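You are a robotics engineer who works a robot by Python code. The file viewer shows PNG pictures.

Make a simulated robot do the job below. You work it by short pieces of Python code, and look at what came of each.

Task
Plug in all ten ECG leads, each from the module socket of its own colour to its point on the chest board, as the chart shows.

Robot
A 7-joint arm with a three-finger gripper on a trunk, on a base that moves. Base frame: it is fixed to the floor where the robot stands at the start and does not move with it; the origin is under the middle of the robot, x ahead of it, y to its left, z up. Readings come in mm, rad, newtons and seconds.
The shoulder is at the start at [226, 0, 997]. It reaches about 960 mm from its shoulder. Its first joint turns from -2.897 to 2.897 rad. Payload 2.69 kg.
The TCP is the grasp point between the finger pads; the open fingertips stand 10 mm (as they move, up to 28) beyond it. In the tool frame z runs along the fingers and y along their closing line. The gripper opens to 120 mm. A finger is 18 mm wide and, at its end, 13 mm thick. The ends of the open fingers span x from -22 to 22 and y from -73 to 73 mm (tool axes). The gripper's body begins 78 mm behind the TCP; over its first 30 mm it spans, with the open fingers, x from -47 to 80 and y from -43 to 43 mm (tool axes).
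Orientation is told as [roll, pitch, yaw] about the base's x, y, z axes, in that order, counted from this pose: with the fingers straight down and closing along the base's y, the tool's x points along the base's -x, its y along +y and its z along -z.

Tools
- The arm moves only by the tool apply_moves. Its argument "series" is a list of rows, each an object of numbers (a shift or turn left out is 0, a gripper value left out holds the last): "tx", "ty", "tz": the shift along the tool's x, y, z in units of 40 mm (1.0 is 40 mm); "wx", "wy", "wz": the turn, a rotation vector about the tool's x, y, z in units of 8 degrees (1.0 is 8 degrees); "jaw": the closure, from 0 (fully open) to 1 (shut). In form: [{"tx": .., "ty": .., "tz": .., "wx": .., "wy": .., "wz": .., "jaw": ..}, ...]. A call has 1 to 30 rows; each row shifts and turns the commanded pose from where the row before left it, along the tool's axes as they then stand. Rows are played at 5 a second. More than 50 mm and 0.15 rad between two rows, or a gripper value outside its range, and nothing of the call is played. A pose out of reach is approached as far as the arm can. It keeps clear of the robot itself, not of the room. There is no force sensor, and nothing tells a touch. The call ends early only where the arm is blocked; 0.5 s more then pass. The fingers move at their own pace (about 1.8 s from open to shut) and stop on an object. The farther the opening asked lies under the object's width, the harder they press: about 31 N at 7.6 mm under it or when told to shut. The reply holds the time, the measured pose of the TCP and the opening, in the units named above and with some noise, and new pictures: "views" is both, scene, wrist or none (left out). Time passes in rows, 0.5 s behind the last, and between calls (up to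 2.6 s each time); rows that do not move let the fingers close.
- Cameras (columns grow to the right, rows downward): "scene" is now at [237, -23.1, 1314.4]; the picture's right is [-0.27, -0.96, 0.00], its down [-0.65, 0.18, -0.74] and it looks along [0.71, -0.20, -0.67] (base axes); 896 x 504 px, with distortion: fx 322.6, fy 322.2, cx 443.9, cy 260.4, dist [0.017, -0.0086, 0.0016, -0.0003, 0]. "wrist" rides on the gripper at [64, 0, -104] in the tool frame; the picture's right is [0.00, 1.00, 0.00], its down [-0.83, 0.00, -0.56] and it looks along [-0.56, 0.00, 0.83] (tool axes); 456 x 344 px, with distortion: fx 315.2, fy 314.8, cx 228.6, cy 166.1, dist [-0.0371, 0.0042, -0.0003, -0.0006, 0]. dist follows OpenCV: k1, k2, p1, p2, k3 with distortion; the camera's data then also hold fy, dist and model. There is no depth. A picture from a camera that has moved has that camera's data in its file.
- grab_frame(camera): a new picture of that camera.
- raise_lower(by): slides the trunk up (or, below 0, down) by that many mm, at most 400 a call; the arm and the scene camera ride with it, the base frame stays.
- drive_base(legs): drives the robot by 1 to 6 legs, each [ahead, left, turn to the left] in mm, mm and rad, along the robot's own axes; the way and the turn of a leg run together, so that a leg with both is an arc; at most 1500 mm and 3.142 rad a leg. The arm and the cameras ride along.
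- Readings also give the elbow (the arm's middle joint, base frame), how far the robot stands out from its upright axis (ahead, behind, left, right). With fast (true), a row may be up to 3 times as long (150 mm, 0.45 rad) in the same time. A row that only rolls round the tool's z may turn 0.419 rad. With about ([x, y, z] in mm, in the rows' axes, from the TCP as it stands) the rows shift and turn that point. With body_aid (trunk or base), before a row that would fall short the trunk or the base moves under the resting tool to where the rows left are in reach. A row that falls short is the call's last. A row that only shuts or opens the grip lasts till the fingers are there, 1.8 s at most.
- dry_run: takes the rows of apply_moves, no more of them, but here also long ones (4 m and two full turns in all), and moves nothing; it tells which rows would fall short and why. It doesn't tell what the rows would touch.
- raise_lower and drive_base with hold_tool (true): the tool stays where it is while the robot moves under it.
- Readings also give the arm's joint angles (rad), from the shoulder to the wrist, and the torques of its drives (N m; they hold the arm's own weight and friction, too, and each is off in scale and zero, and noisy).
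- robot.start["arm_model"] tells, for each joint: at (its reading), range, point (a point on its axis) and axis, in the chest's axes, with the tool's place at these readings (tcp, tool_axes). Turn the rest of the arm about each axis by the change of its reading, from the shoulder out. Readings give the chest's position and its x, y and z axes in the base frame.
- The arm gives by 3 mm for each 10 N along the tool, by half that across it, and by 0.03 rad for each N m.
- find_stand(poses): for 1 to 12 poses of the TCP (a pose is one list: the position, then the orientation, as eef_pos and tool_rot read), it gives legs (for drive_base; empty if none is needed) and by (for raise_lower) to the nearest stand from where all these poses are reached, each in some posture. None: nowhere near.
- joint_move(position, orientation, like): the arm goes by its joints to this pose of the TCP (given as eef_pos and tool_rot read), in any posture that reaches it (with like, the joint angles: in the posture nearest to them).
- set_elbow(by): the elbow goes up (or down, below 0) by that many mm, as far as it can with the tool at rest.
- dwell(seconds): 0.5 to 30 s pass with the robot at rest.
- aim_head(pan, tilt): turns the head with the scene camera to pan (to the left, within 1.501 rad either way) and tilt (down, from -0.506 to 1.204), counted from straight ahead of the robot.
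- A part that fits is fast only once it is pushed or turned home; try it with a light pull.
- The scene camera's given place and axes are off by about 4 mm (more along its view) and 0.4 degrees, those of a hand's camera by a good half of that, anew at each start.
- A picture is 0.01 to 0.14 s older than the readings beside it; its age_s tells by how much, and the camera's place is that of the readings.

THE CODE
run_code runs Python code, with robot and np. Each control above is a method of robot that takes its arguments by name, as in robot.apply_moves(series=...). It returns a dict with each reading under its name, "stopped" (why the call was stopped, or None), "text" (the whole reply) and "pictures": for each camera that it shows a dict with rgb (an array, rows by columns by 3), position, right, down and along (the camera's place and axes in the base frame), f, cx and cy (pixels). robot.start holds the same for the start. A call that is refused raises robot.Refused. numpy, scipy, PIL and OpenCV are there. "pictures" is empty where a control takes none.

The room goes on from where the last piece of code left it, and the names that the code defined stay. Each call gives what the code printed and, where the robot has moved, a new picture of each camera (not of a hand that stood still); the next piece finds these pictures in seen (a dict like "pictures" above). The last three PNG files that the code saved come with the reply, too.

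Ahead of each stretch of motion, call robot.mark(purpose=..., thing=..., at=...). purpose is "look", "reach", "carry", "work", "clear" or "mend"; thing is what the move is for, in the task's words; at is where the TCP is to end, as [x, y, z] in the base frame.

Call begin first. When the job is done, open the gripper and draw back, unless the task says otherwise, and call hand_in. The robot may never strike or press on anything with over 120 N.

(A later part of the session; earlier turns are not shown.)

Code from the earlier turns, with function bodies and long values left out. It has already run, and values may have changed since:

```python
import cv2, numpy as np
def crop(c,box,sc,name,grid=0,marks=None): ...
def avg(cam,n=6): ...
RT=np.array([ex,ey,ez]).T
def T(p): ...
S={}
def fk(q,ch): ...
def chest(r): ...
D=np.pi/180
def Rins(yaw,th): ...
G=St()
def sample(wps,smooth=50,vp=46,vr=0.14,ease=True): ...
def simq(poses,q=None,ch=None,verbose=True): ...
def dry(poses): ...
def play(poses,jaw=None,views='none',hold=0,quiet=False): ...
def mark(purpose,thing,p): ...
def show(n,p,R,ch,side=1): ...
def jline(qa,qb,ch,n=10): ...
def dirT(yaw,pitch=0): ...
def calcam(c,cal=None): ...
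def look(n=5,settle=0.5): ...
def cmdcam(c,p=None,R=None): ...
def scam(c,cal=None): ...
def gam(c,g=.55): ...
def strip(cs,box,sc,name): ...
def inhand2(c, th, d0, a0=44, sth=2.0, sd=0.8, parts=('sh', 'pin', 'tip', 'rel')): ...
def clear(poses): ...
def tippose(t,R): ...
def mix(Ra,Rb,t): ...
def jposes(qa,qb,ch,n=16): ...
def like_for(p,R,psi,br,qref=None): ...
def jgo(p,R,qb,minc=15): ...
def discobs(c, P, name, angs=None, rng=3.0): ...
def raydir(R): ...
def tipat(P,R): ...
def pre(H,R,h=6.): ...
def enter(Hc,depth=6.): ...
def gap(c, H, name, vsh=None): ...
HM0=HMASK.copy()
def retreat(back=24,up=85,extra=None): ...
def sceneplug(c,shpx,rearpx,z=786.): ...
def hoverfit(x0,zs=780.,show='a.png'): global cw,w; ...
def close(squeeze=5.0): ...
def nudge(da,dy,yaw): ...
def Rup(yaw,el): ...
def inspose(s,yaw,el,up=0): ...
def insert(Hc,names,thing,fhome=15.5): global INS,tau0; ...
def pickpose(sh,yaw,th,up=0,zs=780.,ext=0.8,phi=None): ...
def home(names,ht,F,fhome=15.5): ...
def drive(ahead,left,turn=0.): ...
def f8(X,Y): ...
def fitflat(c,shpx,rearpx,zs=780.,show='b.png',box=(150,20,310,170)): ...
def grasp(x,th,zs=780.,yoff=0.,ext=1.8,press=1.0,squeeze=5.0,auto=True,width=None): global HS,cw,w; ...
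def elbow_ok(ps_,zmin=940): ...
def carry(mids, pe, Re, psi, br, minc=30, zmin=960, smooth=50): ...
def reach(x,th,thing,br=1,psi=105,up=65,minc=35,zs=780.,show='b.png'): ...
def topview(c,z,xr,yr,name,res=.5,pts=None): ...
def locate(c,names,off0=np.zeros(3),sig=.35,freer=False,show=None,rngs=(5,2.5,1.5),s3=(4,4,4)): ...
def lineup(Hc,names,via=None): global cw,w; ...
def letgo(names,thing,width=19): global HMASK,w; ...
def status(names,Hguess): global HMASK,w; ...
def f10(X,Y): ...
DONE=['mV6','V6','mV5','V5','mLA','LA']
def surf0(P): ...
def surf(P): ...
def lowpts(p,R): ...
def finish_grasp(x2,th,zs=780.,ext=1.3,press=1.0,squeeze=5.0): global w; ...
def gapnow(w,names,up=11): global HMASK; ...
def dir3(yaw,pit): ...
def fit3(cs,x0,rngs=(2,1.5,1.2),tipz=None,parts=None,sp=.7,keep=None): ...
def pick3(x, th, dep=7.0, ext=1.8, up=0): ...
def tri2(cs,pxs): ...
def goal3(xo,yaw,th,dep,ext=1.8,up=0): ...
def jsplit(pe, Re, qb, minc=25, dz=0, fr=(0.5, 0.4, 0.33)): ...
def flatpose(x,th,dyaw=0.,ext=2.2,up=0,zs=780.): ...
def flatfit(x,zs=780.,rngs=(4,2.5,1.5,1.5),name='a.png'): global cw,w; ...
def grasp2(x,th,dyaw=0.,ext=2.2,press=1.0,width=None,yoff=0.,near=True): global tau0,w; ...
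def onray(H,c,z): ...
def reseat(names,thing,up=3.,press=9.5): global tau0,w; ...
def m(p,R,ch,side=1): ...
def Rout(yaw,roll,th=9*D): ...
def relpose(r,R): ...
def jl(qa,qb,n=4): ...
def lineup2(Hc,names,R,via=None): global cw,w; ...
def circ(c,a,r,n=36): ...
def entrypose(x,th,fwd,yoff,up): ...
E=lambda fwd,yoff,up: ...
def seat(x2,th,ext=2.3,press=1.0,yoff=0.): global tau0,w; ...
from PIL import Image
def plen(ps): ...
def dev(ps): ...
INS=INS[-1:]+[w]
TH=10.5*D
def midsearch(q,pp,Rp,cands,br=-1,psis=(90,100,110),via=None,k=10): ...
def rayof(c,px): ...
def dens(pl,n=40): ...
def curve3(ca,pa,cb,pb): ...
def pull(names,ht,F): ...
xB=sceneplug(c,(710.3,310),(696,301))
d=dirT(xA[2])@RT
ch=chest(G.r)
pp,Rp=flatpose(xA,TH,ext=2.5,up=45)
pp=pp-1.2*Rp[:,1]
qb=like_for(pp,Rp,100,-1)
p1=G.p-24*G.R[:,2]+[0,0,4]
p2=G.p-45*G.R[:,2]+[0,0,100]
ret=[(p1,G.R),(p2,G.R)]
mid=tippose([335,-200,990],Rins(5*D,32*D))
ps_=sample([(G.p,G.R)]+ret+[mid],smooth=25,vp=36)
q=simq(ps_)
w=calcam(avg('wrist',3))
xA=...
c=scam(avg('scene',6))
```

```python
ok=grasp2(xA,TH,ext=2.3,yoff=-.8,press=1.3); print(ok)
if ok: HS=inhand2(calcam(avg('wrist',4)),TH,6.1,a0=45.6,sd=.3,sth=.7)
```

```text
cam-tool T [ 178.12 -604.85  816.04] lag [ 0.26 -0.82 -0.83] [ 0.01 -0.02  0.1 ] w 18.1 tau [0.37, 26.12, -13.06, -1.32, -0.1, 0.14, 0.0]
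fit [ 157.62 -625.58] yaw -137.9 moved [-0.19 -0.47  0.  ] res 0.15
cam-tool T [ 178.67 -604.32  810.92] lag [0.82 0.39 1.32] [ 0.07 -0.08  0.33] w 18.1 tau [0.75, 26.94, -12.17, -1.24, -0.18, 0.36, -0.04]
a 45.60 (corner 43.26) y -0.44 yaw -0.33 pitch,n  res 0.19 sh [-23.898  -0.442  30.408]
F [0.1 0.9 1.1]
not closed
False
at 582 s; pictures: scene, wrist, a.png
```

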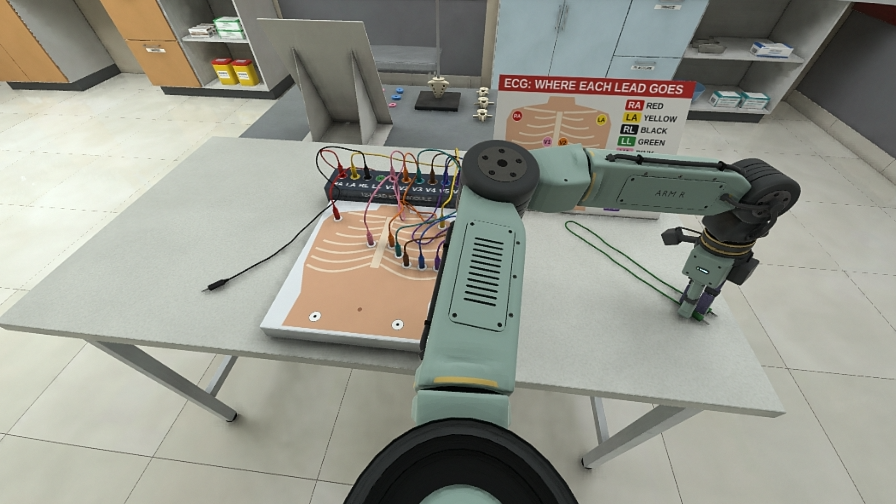

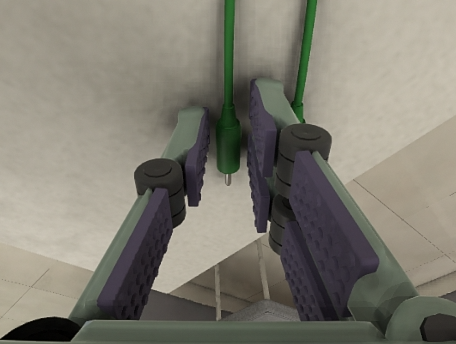

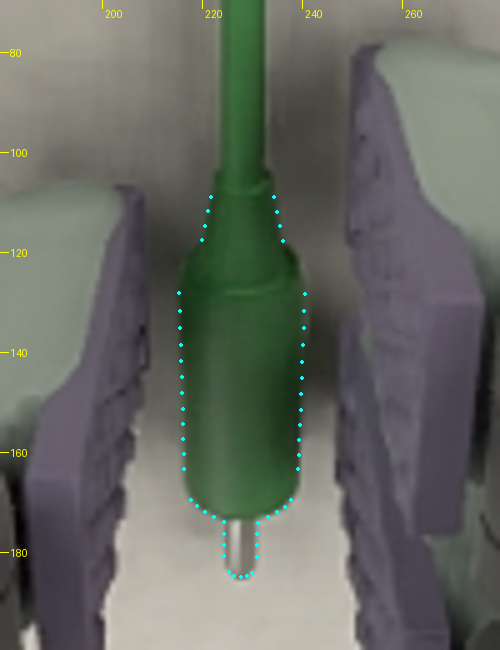

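```python
ok=close(); HS=inhand2(calcam(avg('wrist',4)),TH,6.1,a0=45.3,sd=.3,sth=.7)
ch=chest(G.r)
pe,Re=inspose(S['LL'],-75*D,12.5*D,55); qb=like_for(pe,Re,102,1); print(qb)
out=[]
for tm in ([200,-400,900],[180,-330,900],[150,-420,890],[220,-330,920],[130,-480,880],[100,-400,890]):
  for yaw in (-60,-45,-30,-15):
    for el in (15,25,40):
        Rm=Rins(yaw*D,el*D); mids=[(G.p+[0,0,60],G.R),tippose(tm,Rm)]
        ps_=sample([(G.p,G.R)]+mids); q=simq(ps_,verbose=False)
        if q is None: continue
        jp=jposes(q,qb,ch); P=np.array([T(p+28*R[:,2]) for p,R in jp])
        out.append((round(plen(ps_)+plen(jp)),tm,yaw,el,np.round(dev(jp)),P.max(0).round(),clear(ps_[2:]),clear(jp),q.round(2),round(fk(q,ch)[2][3][2])))
out.sort(key=lambda x:x[0])
for o in out[:16]: print(*o)
```

```text
width 12.1
a 45.16 (corner 43.40) y -0.42 yaw -1.07 th 9.5 d 5.41 res 0.19 tip [-36.94   -0.68   32.137]
[-2.051  1.711  1.744  2.064  0.121  1.273  1.716]
685 [200, -400, 900] -60 15 [75.  0.] [222. -76. 977.] 67.4 55.0 [-1.29  1.76  1.61  2.49 -0.65 -0.17  2.11] 1063
697 [220, -330, 920] -60 15 [62.  0.] [225. -76. 995.] 69.1 55.0 [-1.45  2.06  1.68  2.4  -0.98  0.23  2.34] 1162
778 [200, -400, 900] -60 25 [136.   0.] [ 264.  -76. 1031.] 68.2 55.0 [-1.23  1.8   1.48  2.45 -1.32 -0.36  2.63] 1083
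785 [220, -330, 920] -45 25 [114.   0.] [ 265.  -76. 1036.] 70.6 55.0 [-1.4   1.79  1.39  2.51 -1.14 -0.49  2.34] 1083
793 [130, -480, 880] -45 40 [169.   0.] [ 264.  -76. 1007.] 67.1 55.0 [-0.75  1.97  1.37  2.53 -1.09 -0.99  1.78] 1145
806 [130, -480, 880] -30 40 [175.   0.] [279. -76. 993.] 67.5 55.0 [-0.59  2.06  1.39  2.52 -1.08 -1.25  1.45] 1171
816 [150, -420, 890] -45 40 [168.   0.] [ 270.  -76. 1032.] 68.3 55.0 [-0.98  1.87  1.29  2.55 -1.21 -0.94  2.04] 1112
818 [200, -400, 900] -30 40 [151.   0.] [ 303.  -76. 1021.] 69.9 55.0 [-0.93  1.96  1.33  2.47 -1.15 -1.06  1.81] 1143
828 [130, -480, 880] -60 40 [190.   0.] [ 275.  -76. 1032.] 65.7 55.0 [-0.82  1.75  1.34  2.48 -1.25 -0.9   2.29] 1070
831 [200, -400, 900] -15 40 [153.   0.] [ 319.  -76. 1005.] 70.0 55.0 [-0.78  2.05  1.36  2.45 -1.13 -1.3   1.49] 1169
834 [150, -420, 890] -15 40 [168.   0.] [295. -76. 999.] 68.7 55.0 [-0.68  2.09  1.35  2.54 -1.16 -1.39  1.32] 1183
838 [130, -480, 880] -15 40 [190.   0.] [304. -76. 980.] 67.4 49.2 [-0.4   2.11  1.45  2.46 -1.16 -1.49  1.19] 1187
846 [200, -400, 900] -45 40 [170.   0.] [ 309.  -76. 1043.] 69.4 55.0 [-1.01  1.77  1.29  2.42 -1.29 -0.95  2.27] 1079
861 [150, -420, 890] -60 40 [195.   0.] [ 288.  -76. 1053.] 66.6 55.0 [-1.02  1.68  1.28  2.48 -1.44 -0.89  2.57] 1047
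863 [220, -330, 920] -15 40 [140.   0.] [ 323.  -76. 1036.] 72.5 55.0 [-1.04  1.95  1.25  2.47 -1.19 -1.22  1.73] 1142
872 [220, -330, 920] -30 40 [152.   0.] [ 317.  -76. 1053.] 72.2 55.0 [-1.14  1.82  1.22  2.45 -1.28 -1.04  2.12] 1098
at 583 s; pictures: scene, wrist
```

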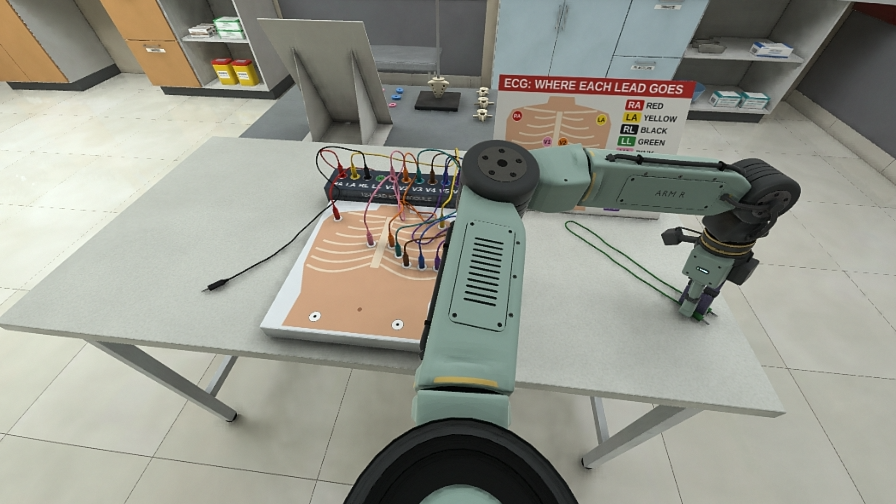

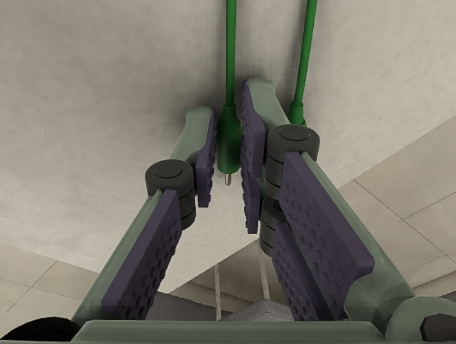

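```python
mids=[(G.p+[0,0,60],G.R),tippose([205,-420,915],Rins(-52*D,18*D))]
ps_=sample([(G.p,G.R)]+mids); q=simq(ps_); print(dry(ps_)); jline(q,qb,ch,8)
if q is not None:
    mark('carry','green lead plug to LL',inspose(S['LL'],-75*D,12.5*D,0)[0]); play(ps_)
    jline(np.array(G.r['joint angles']),qb,chest(G.r),8)
```

```text
ok 17 q [-1.178  1.788  1.504  2.543 -0.595 -0.476  1.883] psi 101 min margin 0.02 min elbow z 1073
every row is in reach
0.0 [ 209. -426.  951.] [ 0.59 -0.75 -0.31] [ 0.19 -0.24  0.95] wrist [  55. -229. 1033.]
0.12 [ 228. -396.  969.] [ 0.57 -0.79 -0.22] [ 0.14 -0.17  0.97] wrist [  77. -188. 1028.]
0.25 [ 237. -359.  981.] [ 0.55 -0.82 -0.15] [ 0.09 -0.13  0.99] wrist [  93. -142. 1022.]
0.38 [ 236. -315.  986.] [ 0.51 -0.85 -0.11] [ 0.04 -0.1   0.99] wrist [ 100.  -91. 1015.]
0.5 [ 224. -268.  982.] [ 0.47 -0.88 -0.09] [ 0.01 -0.1   0.99] wrist [  99.  -38. 1006.]
0.62 [ 201. -220.  971.] [ 0.43 -0.9  -0.1 ] [-0.01 -0.11  0.99] wrist [ 89.  17. 997.]
0.75 [ 166. -170.  953.] [ 0.37 -0.92 -0.13] [-0.   -0.14  0.99] wrist [ 68.  72. 987.]
0.88 [ 121. -122.  932.] [ 0.32 -0.93 -0.17] [ 0.02 -0.17  0.98] wrist [ 38. 124. 977.]
1.0 [ 65. -76. 908.] [ 0.25 -0.94 -0.22] [ 0.07 -0.2   0.98] wrist [ -2. 172. 965.]
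t 587.0 T [ 193.  -405.3  960.7] err [0.28 0.01 0.64] [-0.12 -0.25 -0.19] w 12.1 q [-1.169, 1.71, 1.48, 2.538, -0.688, -0.517, 2.018] tau [0.15, 14.83, -10.41, -1.07, 1.09, 0.41, -0.15] elbow [ -49.  117. 1048.]
0.0 [ 209. -428.  951.] [ 0.58 -0.75 -0.31] [ 0.19 -0.24  0.95] wrist [  55. -229. 1032.]
0.12 [ 231. -397.  974.] [ 0.58 -0.79 -0.2 ] [ 0.13 -0.15  0.98] wrist [  77. -189. 1026.]
0.25 [ 242. -358.  990.] [ 0.57 -0.82 -0.11] [ 0.06 -0.1   0.99] wrist [  93. -143. 1019.]
0.38 [ 241. -315.  996.] [ 0.53 -0.84 -0.06] [ 0.01 -0.07  1.  ] wrist [ 101.  -92. 1012.]
0.5 [ 229. -268.  993.] [ 0.49 -0.87 -0.04] [-0.03 -0.06  1.  ] wrist [  99.  -39. 1003.]
0.62 [ 205. -220.  980.] [ 0.44 -0.9  -0.05] [-0.05 -0.08  1.  ] wrist [ 89.  16. 994.]
0.75 [ 169. -171.  960.] [ 0.39 -0.92 -0.09] [-0.04 -0.12  0.99] wrist [ 68.  71. 985.]
0.88 [ 122. -123.  934.] [ 0.32 -0.93 -0.15] [ 0.   -0.16  0.99] wrist [ 37. 123. 975.]
1.0 [ 63. -76. 907.] [ 0.25 -0.94 -0.22] [ 0.07 -0.2   0.98] wrist [ -3. 172. 964.]
at 587 s; pictures: scene, wrist
```

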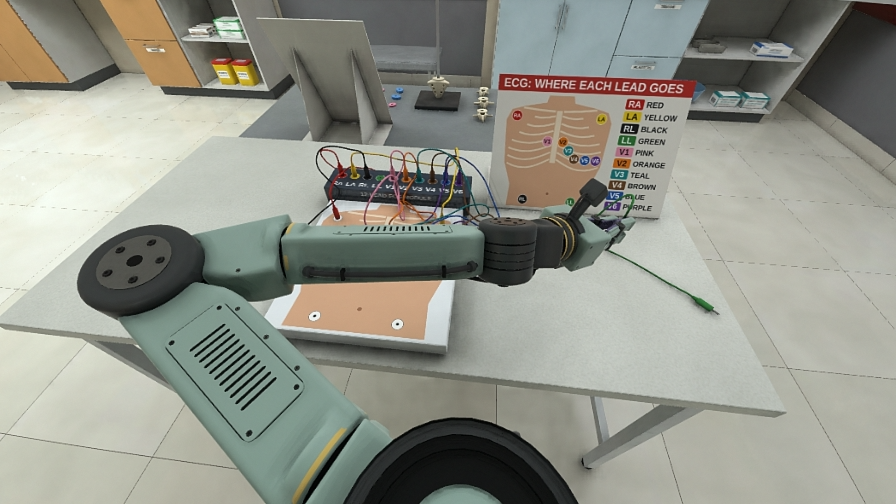

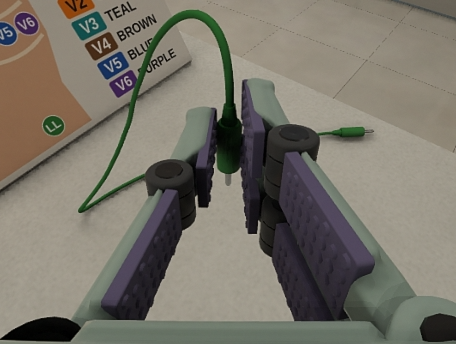

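```python
ok=jsplit(pe,Re,qb,20); print(ok)
w=look(); HS=inhand2(w,TH,6.0,a0=45.3,sd=.3,sth=.7); cw=cmdcam(w)
Hc,_=locate(cw,['LL'],np.zeros(3),show='b.png',s3=(4,4,1))
c=scam(avg('scene',6)); Image.fromarray(gam(c,.85)).resize((1792,1008),Image.LANCZOS).save('s.png')
```

```text
refused it found no way there; nothing moved
t 588.9 T [ 216.2 -244.2  993.5] err [ 1.24 -0.54 -0.45] [ 0.14  0.   -0.19] w 12.1 q [-1.611, 1.682, 1.6, 2.302, -0.194, 0.37, 1.789] stopped None
t 591.1 T [ 58.2 -50.  913.6] err [ 0.7  -0.14 -0.93] [-0.02  0.04  0.2 ] w 12.1 q [-2.059, 1.651, 1.703, 2.063, 0.173, 1.281, 1.649] stopped None
True
cam-tool T [ 57.73 -48.64 914.64] lag [0.18 1.27 0.12] [-0.23  0.29  0.13] w 12.1 tau [-0.19, 18.19, -11.93, 0.75, -2.25, 0.11, -0.14]
a 45.08 (corner 43.35) y -0.48 yaw -1.30 th 9.8 d 5.46 res 0.21 tip [-36.833  -0.786  32.449]
shift [-0.27  0.5   0.73] pts [48] own 0.0 res 0.04
at 592 s; pictures: scene, wrist, b.png, s.png
```

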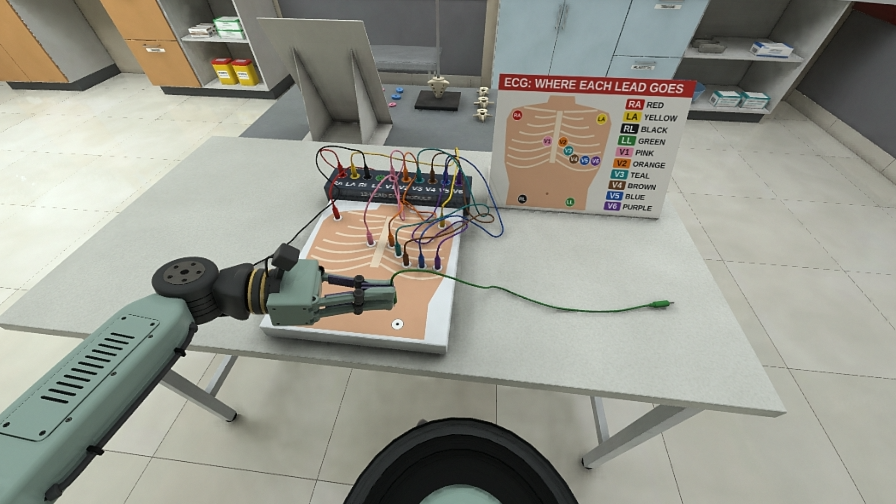

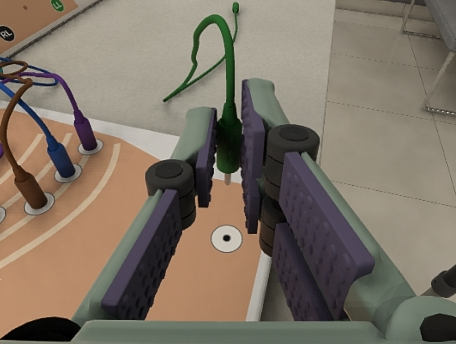

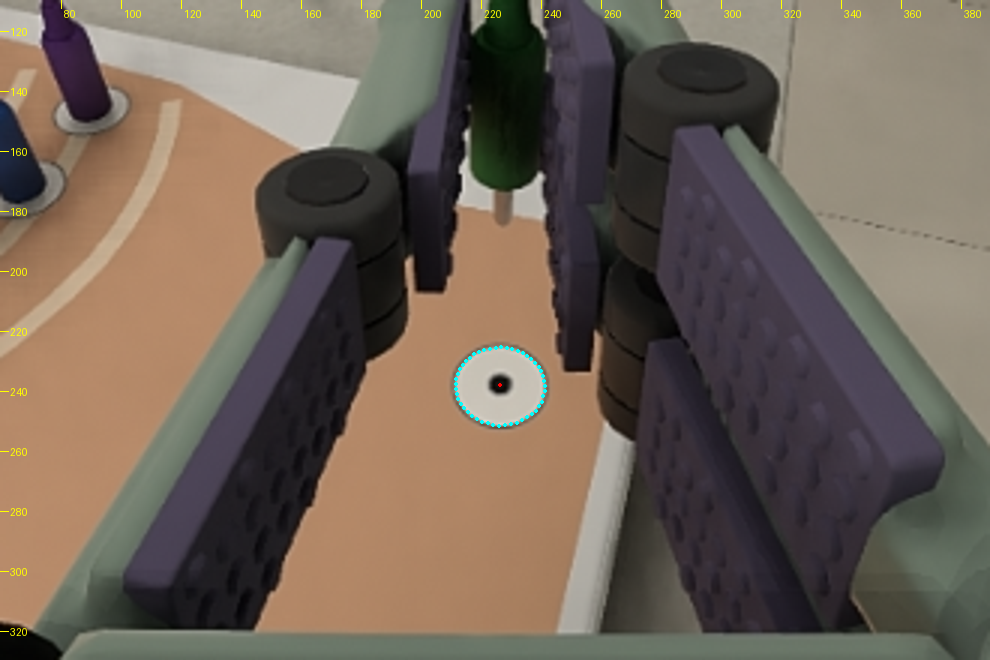

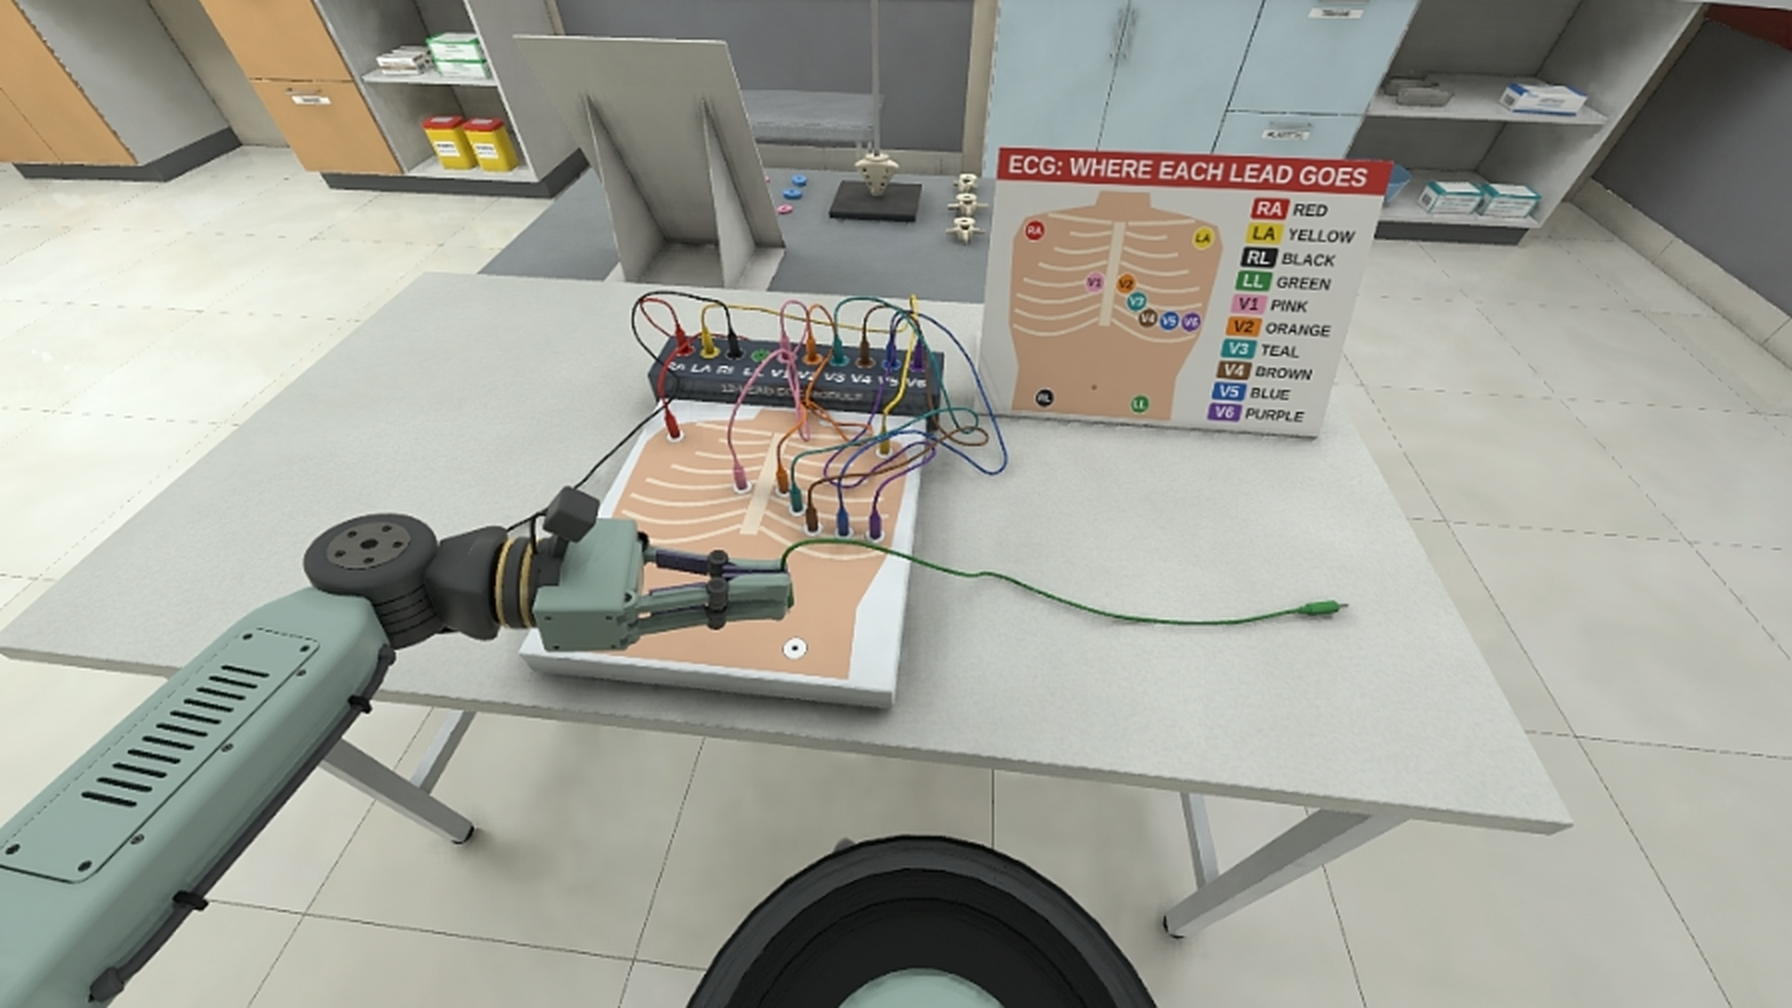

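```python
names=['LL']; Hc=onray(Hc,cw,S['LL'][2]+.3)
R=Rup(-75*D,11.8*D); print(clear([inspose(S['LL'],-75*D,11.8*D,-13)]),[T(P).round() for P in lowpts(*inspose(S['LL'],-75*D,11.8*D,-13))])
Hc=lineup2(Hc,names,R)
```

```text
-13.1 [array([ 66., -80., 862.]), array([ 63., -71., 819.]), array([ 63., -72., 803.]), array([ 48., -16., 828.]), array([ 32.,  41., 818.]), array([ 23.,  73., 825.]), array([ 39.,  25., 944.]), array([ 13., 116., 832.]), array([ -2., 174., 834.])]
cam-tool T [ 55.94 -41.78 865.97] lag [0.32 0.92 0.47] [-0.12  0.04  0.13] w 12.1 tau [0.39, 19.33, -11.3, 0.79, -2.25, 0.21, -0.1]
shift [-1.02  1.25  0.23] pts [12] own 0.01 res 0.05
hole-tip [ 0.73 -5.11 -6.07]
at 594 s; pictures: scene, wrist, b.png, a.png
```

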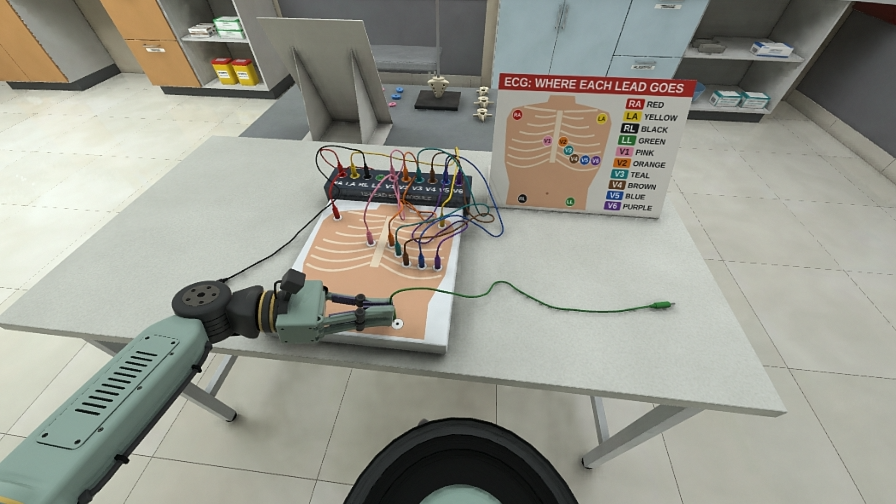

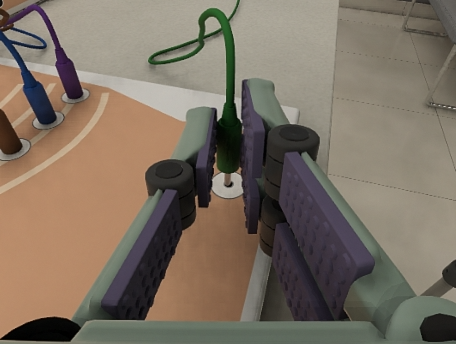

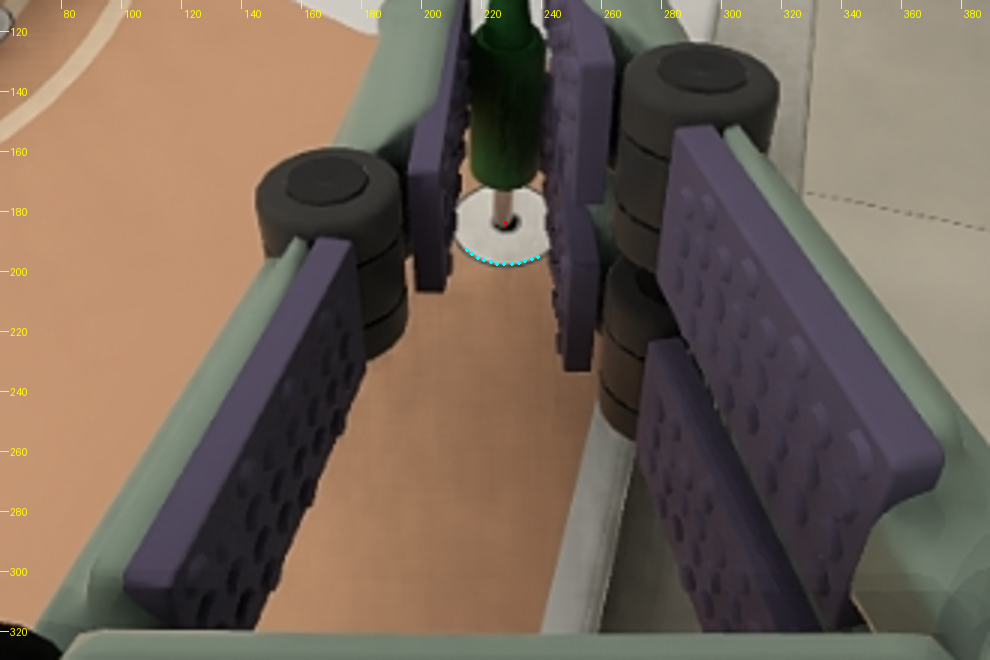

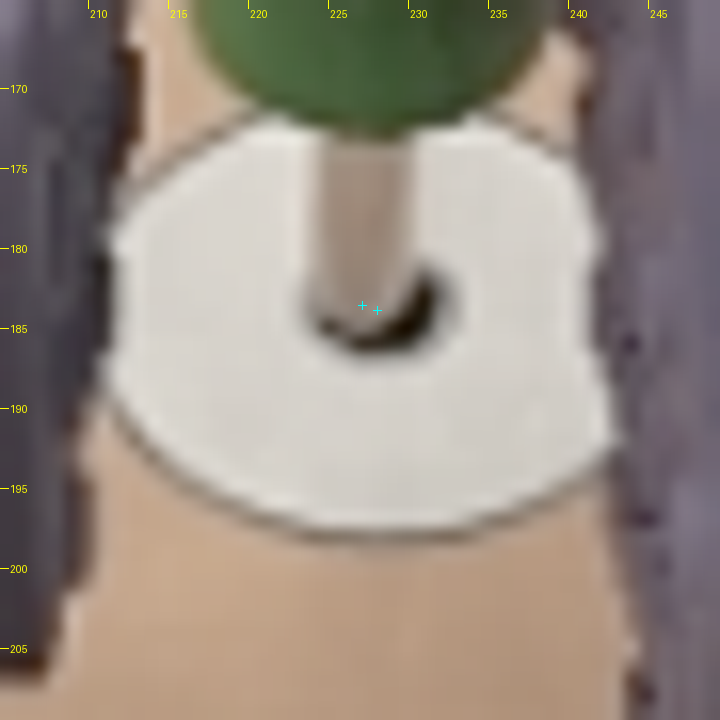

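```python
R=Rup(-75*D,13.8*D)
play([tipat(pre(Hc,R,4.5),R)],quiet=True); w=look(4); cw=cmdcam(w)
Hc,x_=locate(cw,names,Hc-S['LL'],show='b.png',s3=(2,2,.6)); print('hole-tip',((Hc-G.p-G.R@HS['tip'])@RT).round(2))
ok=insert(Hc,names,"green lead plug into LL"); print(ok)
strip(INS,(200,100,260,205),5,'a.png')
```

```text
cam-tool T [ 55.96 -43.38 865.22] lag [0.36 1.38 0.48] [-0.06  0.32  0.15] w 12.1 tau [-0.12, 18.42, -11.54, 0.75, -2.15, 0.22, -0.11]
shift [-1.12  1.23  0.22] pts [12] own 0.0 res 0.01
hole-tip [ 1.03 -4.54 -4.51]
cam-tool T [ 57.12 -49.92 854.47] lag [ 0.44 -0.43  1.24] [-0.21  0.22  0.19] w 12.1 tau [-0.24, 19.32, -10.93, 0.85, -1.39, 0.13, -0.08]
shift [-0.48  0.49  1.04] pts [10] own 0.01 res 0.06
   hole-tip [0.27 0.02 6.53] F [0.2 0.1 3. ]
lean [-1.   3.8]
cam-tool T [ 56.83 -47.04 845.82] lag [0.69 0.44 5.31] [-0.89 -0.14  0.16] w 12.1 tau [-0.2, 19.42, -5.93, 0.15, 2.81, 0.0, -0.17]
shift [-0.11  2.86  2.55] pts [7] own 0.02 res 0.03
   hole-tip [ 0.67  0.03 16.39] F [ 2.4  1.1 20.1]
cam-tool T [ 57.05 -46.88 845.82] lag [ 0.9   0.6  -1.33] [0.23 0.58 0.07] w 12.1 tau [-0.27, 18.9, -14.52, 0.91, -4.58, 0.0, 0.05]
shift [-0.56  3.89  2.2 ] pts [8] own 0.0 res 0.01
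   hole-tip [ 0.56  0.06 16.54] F [-2.2 -0.9 -9.9]
pull -9.9 gave -0.15
True
at 600 s; pictures: scene, wrist, b.png, a.png
```

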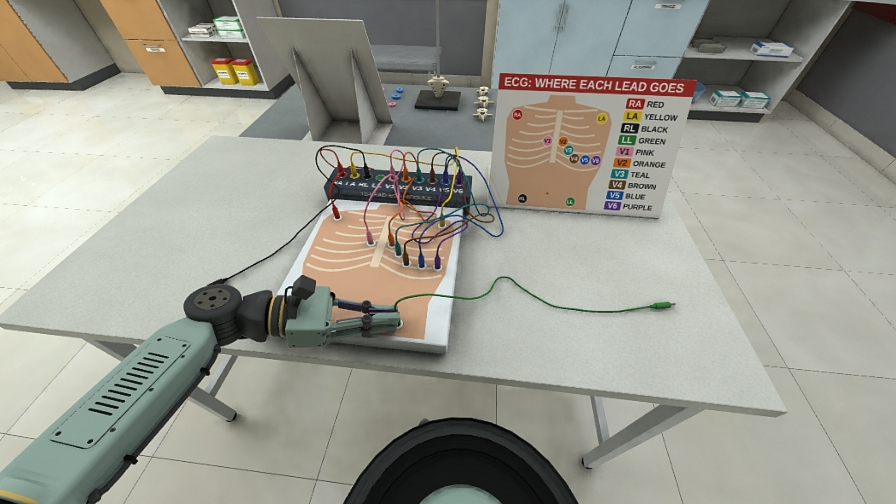

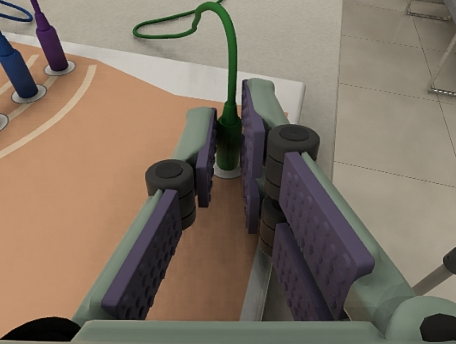

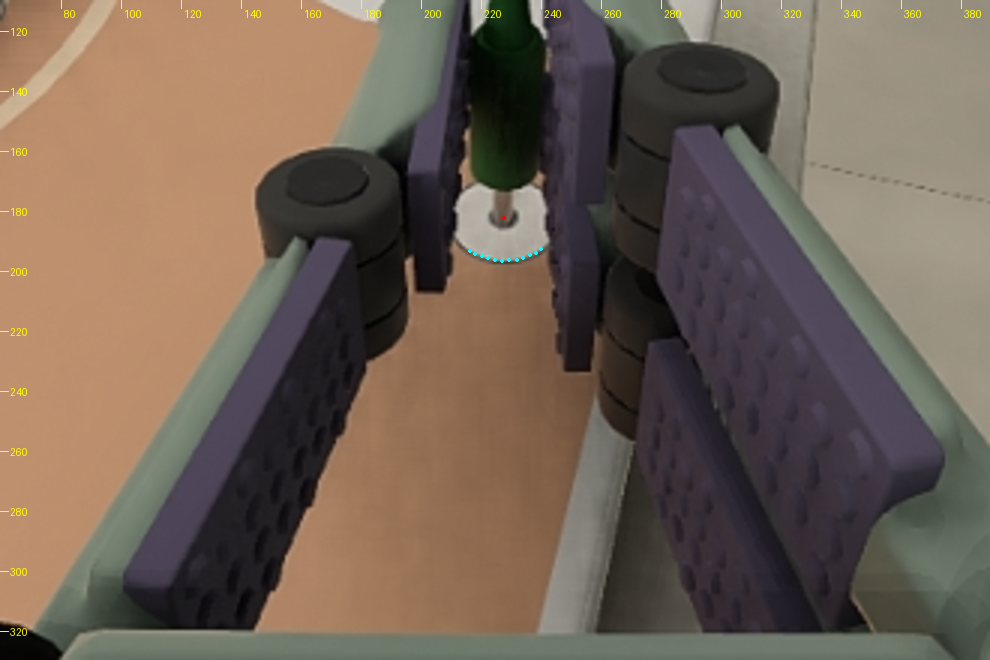

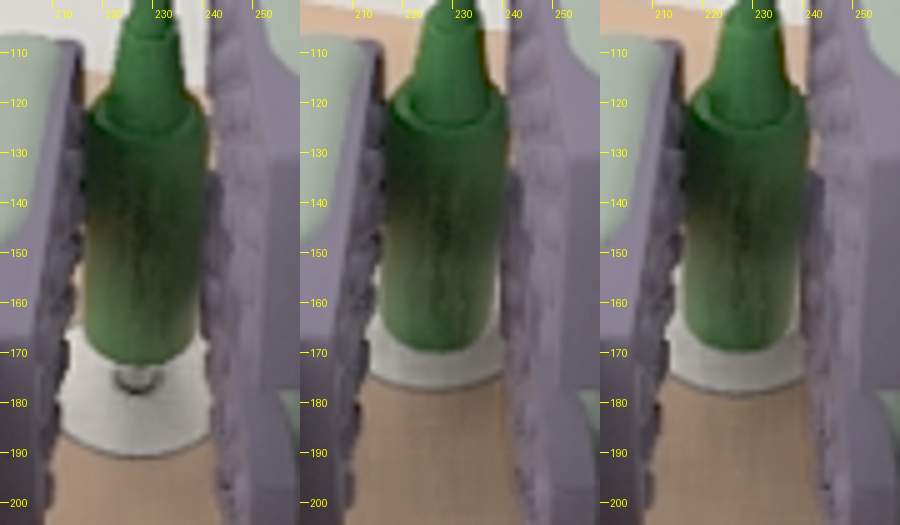

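```python
play([(G.p-[0,0,2.6],G.R)],quiet=True); H,ht,F=status(names,np.array([0,0,16.])); INS.append(w)
strip(INS,(200,100,260,205),5,'a.png')
def ringpx(w):
    g=gam(w,.7).astype(float)[160:192,225:231].mean(1); return [(160+i,)+tuple(v.round().astype(int)) for i,v in enumerate(g)]
for k in (1,2,3): print([ (r[0],sum(r[1:])//3) for r in ringpx(INS[k])[7:22]])
```

```text
cam-tool T [ 56.12 -48.01 846.22] lag [-0.02 -0.52  1.66] [-0.25  0.29  0.13] w 12.1 tau [-0.45, 18.53, -10.8, 0.31, -1.28, -0.08, -0.08]
shift [-1.35  2.41  2.75] pts [8] own 0.02 res 0.02
   hole-tip [ 0.48  0.07 16.49] F [-0.4 -0.5  3.5]
[(167, np.int64(36)), (168, np.int64(35)), (169, np.int64(31)), (170, np.int64(64)), (171, np.int64(96)), (172, np.int64(98)), (173, np.int64(97)), (174, np.int64(99)), (175, np.int64(102)), (176, np.int64(106)), (177, np.int64(84)), (178, np.int64(64)), (179, np.int64(83)), (180, np.int64(83)), (181, np.int64(83))]
[(167, np.int64(40)), (168, np.int64(39)), (169, np.int64(33)), (170, np.int64(68)), (171, np.int64(101)), (172, np.int64(102)), (173, np.int64(103)), (174, np.int64(104)), (175, np.int64(107)), (176, np.int64(110)), (177, np.int64(113)), (178, np.int64(76)), (179, np.int64(72)), (180, np.int64(90)), (181, np.int64(88))]
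[(167, np.int64(39)), (168, np.int64(37)), (169, np.int64(32)), (170, np.int64(66)), (171, np.int64(98)), (172, np.int64(100)), (173, np.int64(100)), (174, np.int64(101)), (175, np.int64(104)), (176, np.int64(108)), (177, np.int64(108)), (178, np.int64(62)), (179, np.int64(82)), (180, np.int64(87)), (181, np.int64(86))]
at 600 s; pictures: scene, wrist, a.png
```

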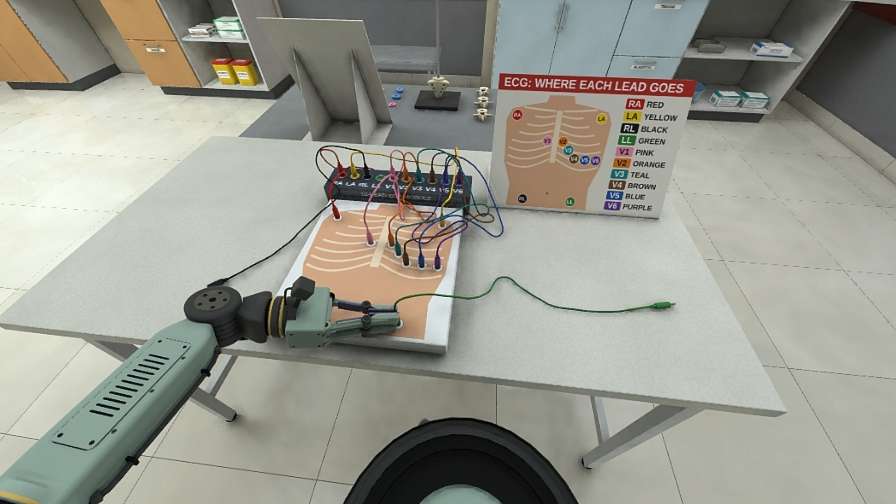

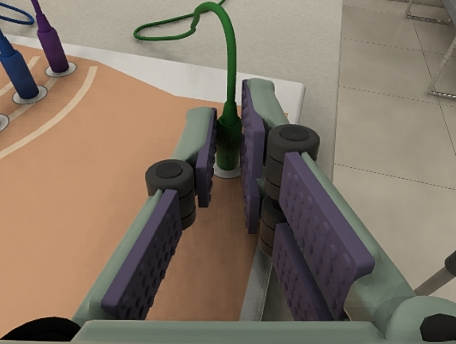

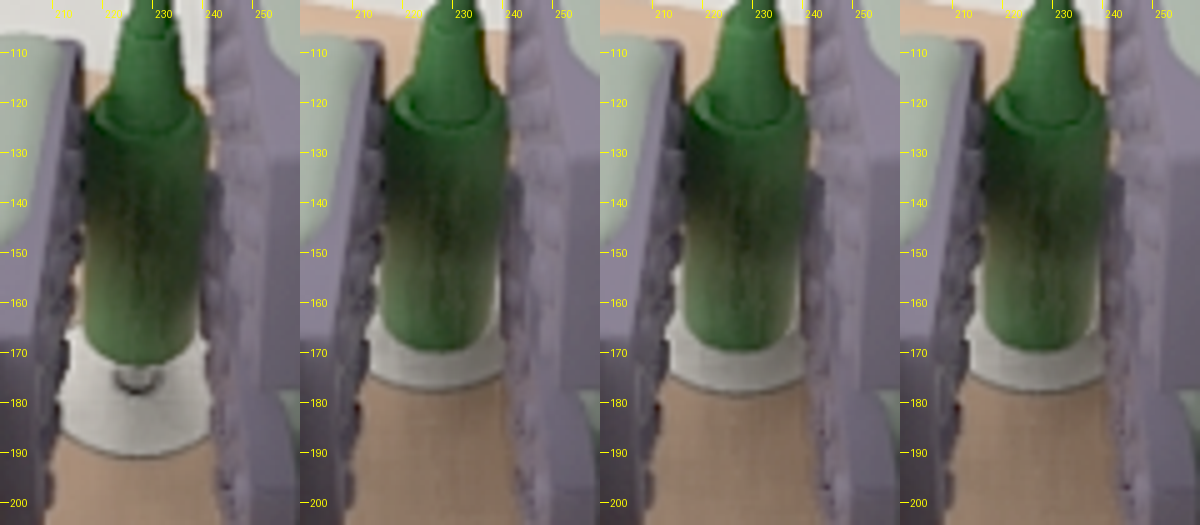

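```python
letgo(names,"green lead plug in LL",width=20); DONE.append('LL')
strip(INS[-2:],(200,100,260,205),5,'a.png')
c=scam(avg('scene',12)); crop(gam(c,.85),(635,290,685,320),16,'s.png',grid=5)
crop(gam(c,.85),(190,270,240,300),16,'b.png',grid=5)
```

```text
cam-tool T [ 56.21 -47.7  845.53] lag [ 0.06 -0.21  0.97] [0.15 0.3  0.03] w 19.8 tau [-0.1, 19.13, -11.67, 0.94, -2.17, 0.24, -0.16]
shift [ 0.31 -3.98 -5.32] pts [14] own 0.01 res 0.13
gap 1.13
at 602 s; pictures: scene, wrist, a.png, s.png, b.png
```

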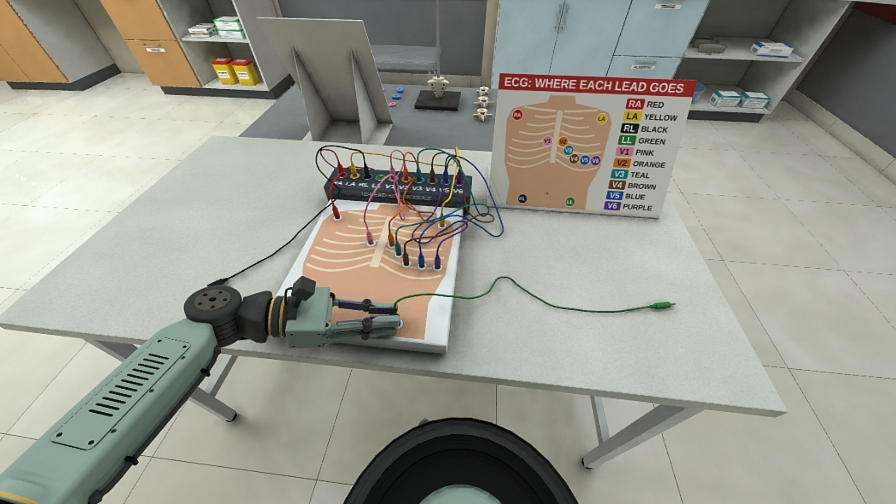

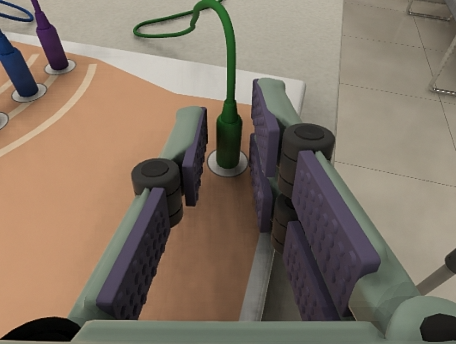

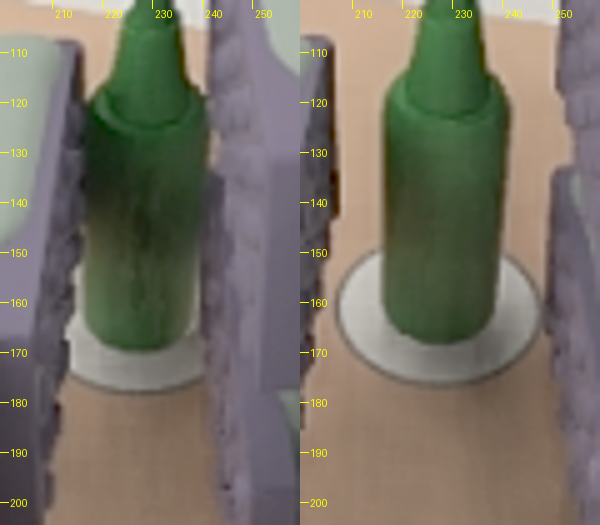

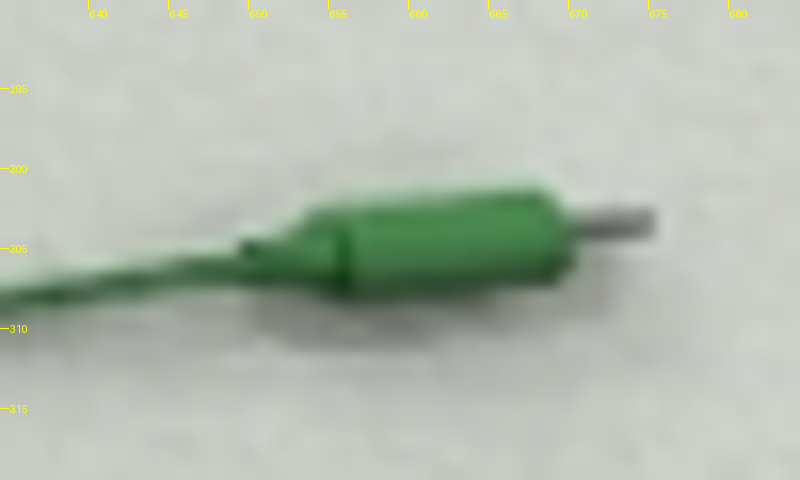

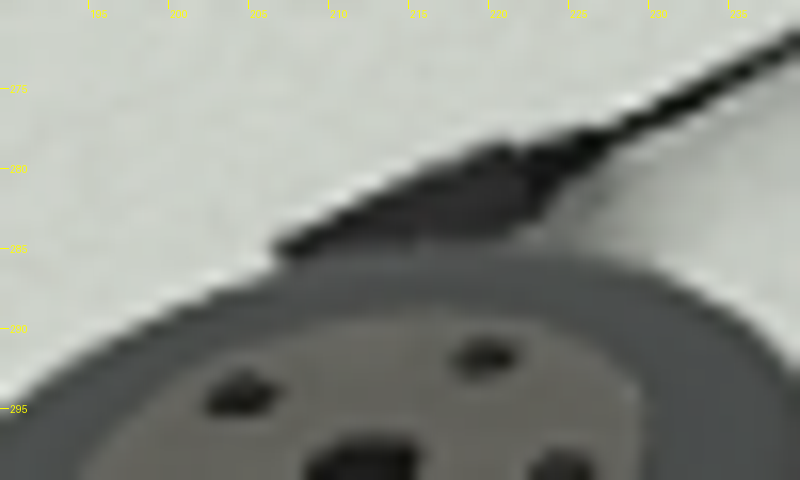

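```python
w=calcam(avg('wrist',10))
HMASK=HM0.copy(); HMASK[100:200,205:250]=False; HMASK[100:172,214:243]=True
try:
    Hw,_=locate(w,['LL'],np.zeros(3),s3=(1.5,1.5,.7),show='b.png'); HMASK=np.zeros_like(HM0); print('gap',gap(w,Hw,'LL'))
    for n in ('V5','V6'):
        Hw,_=locate(w,[n],np.zeros(3),s3=(2,2,.5)); print(n,gap(w,Hw,n))
finally: HMASK=HM0
xB=sceneplug(c,(669.3,304),(655,305.3))
ch=chest(G.r); print(G.r['joint angles'])
pp,Rp=flatpose(xB,TH,ext=2.5,up=45); show('pickB',pp,Rp,ch)
topview(c,783,(0,480),(-700,-20),'a.png',res=.6)
```

```text
shift [-1.03  1.53  1.57] pts [31] own 0.01 res 0.04
gap 0.83
shift [-1.16 -0.5   0.2 ] pts [36] own 0.01 res 0.1
V5 0.43
shift [-1.   -1.05  0.29] pts [33] own 0.01 res 0.05
V6 0.48
plug [ 182.4 -571. ] yaw -75.6 res 0.16
[-2.04, 1.578, 1.827, 2.033, 0.298, 1.257, 1.716]
pickB       psi 105 [-0.26  1.89  1.58  1.85  1.37  1.32  2.87] m 0.13 ez 1109 | psi 90 [-0.24  1.68  1.42  1.85 -1.61 -1.53 -0.3 ] m 0.48 ez 1041 |
at 602 s; pictures: b.png, a.png
```

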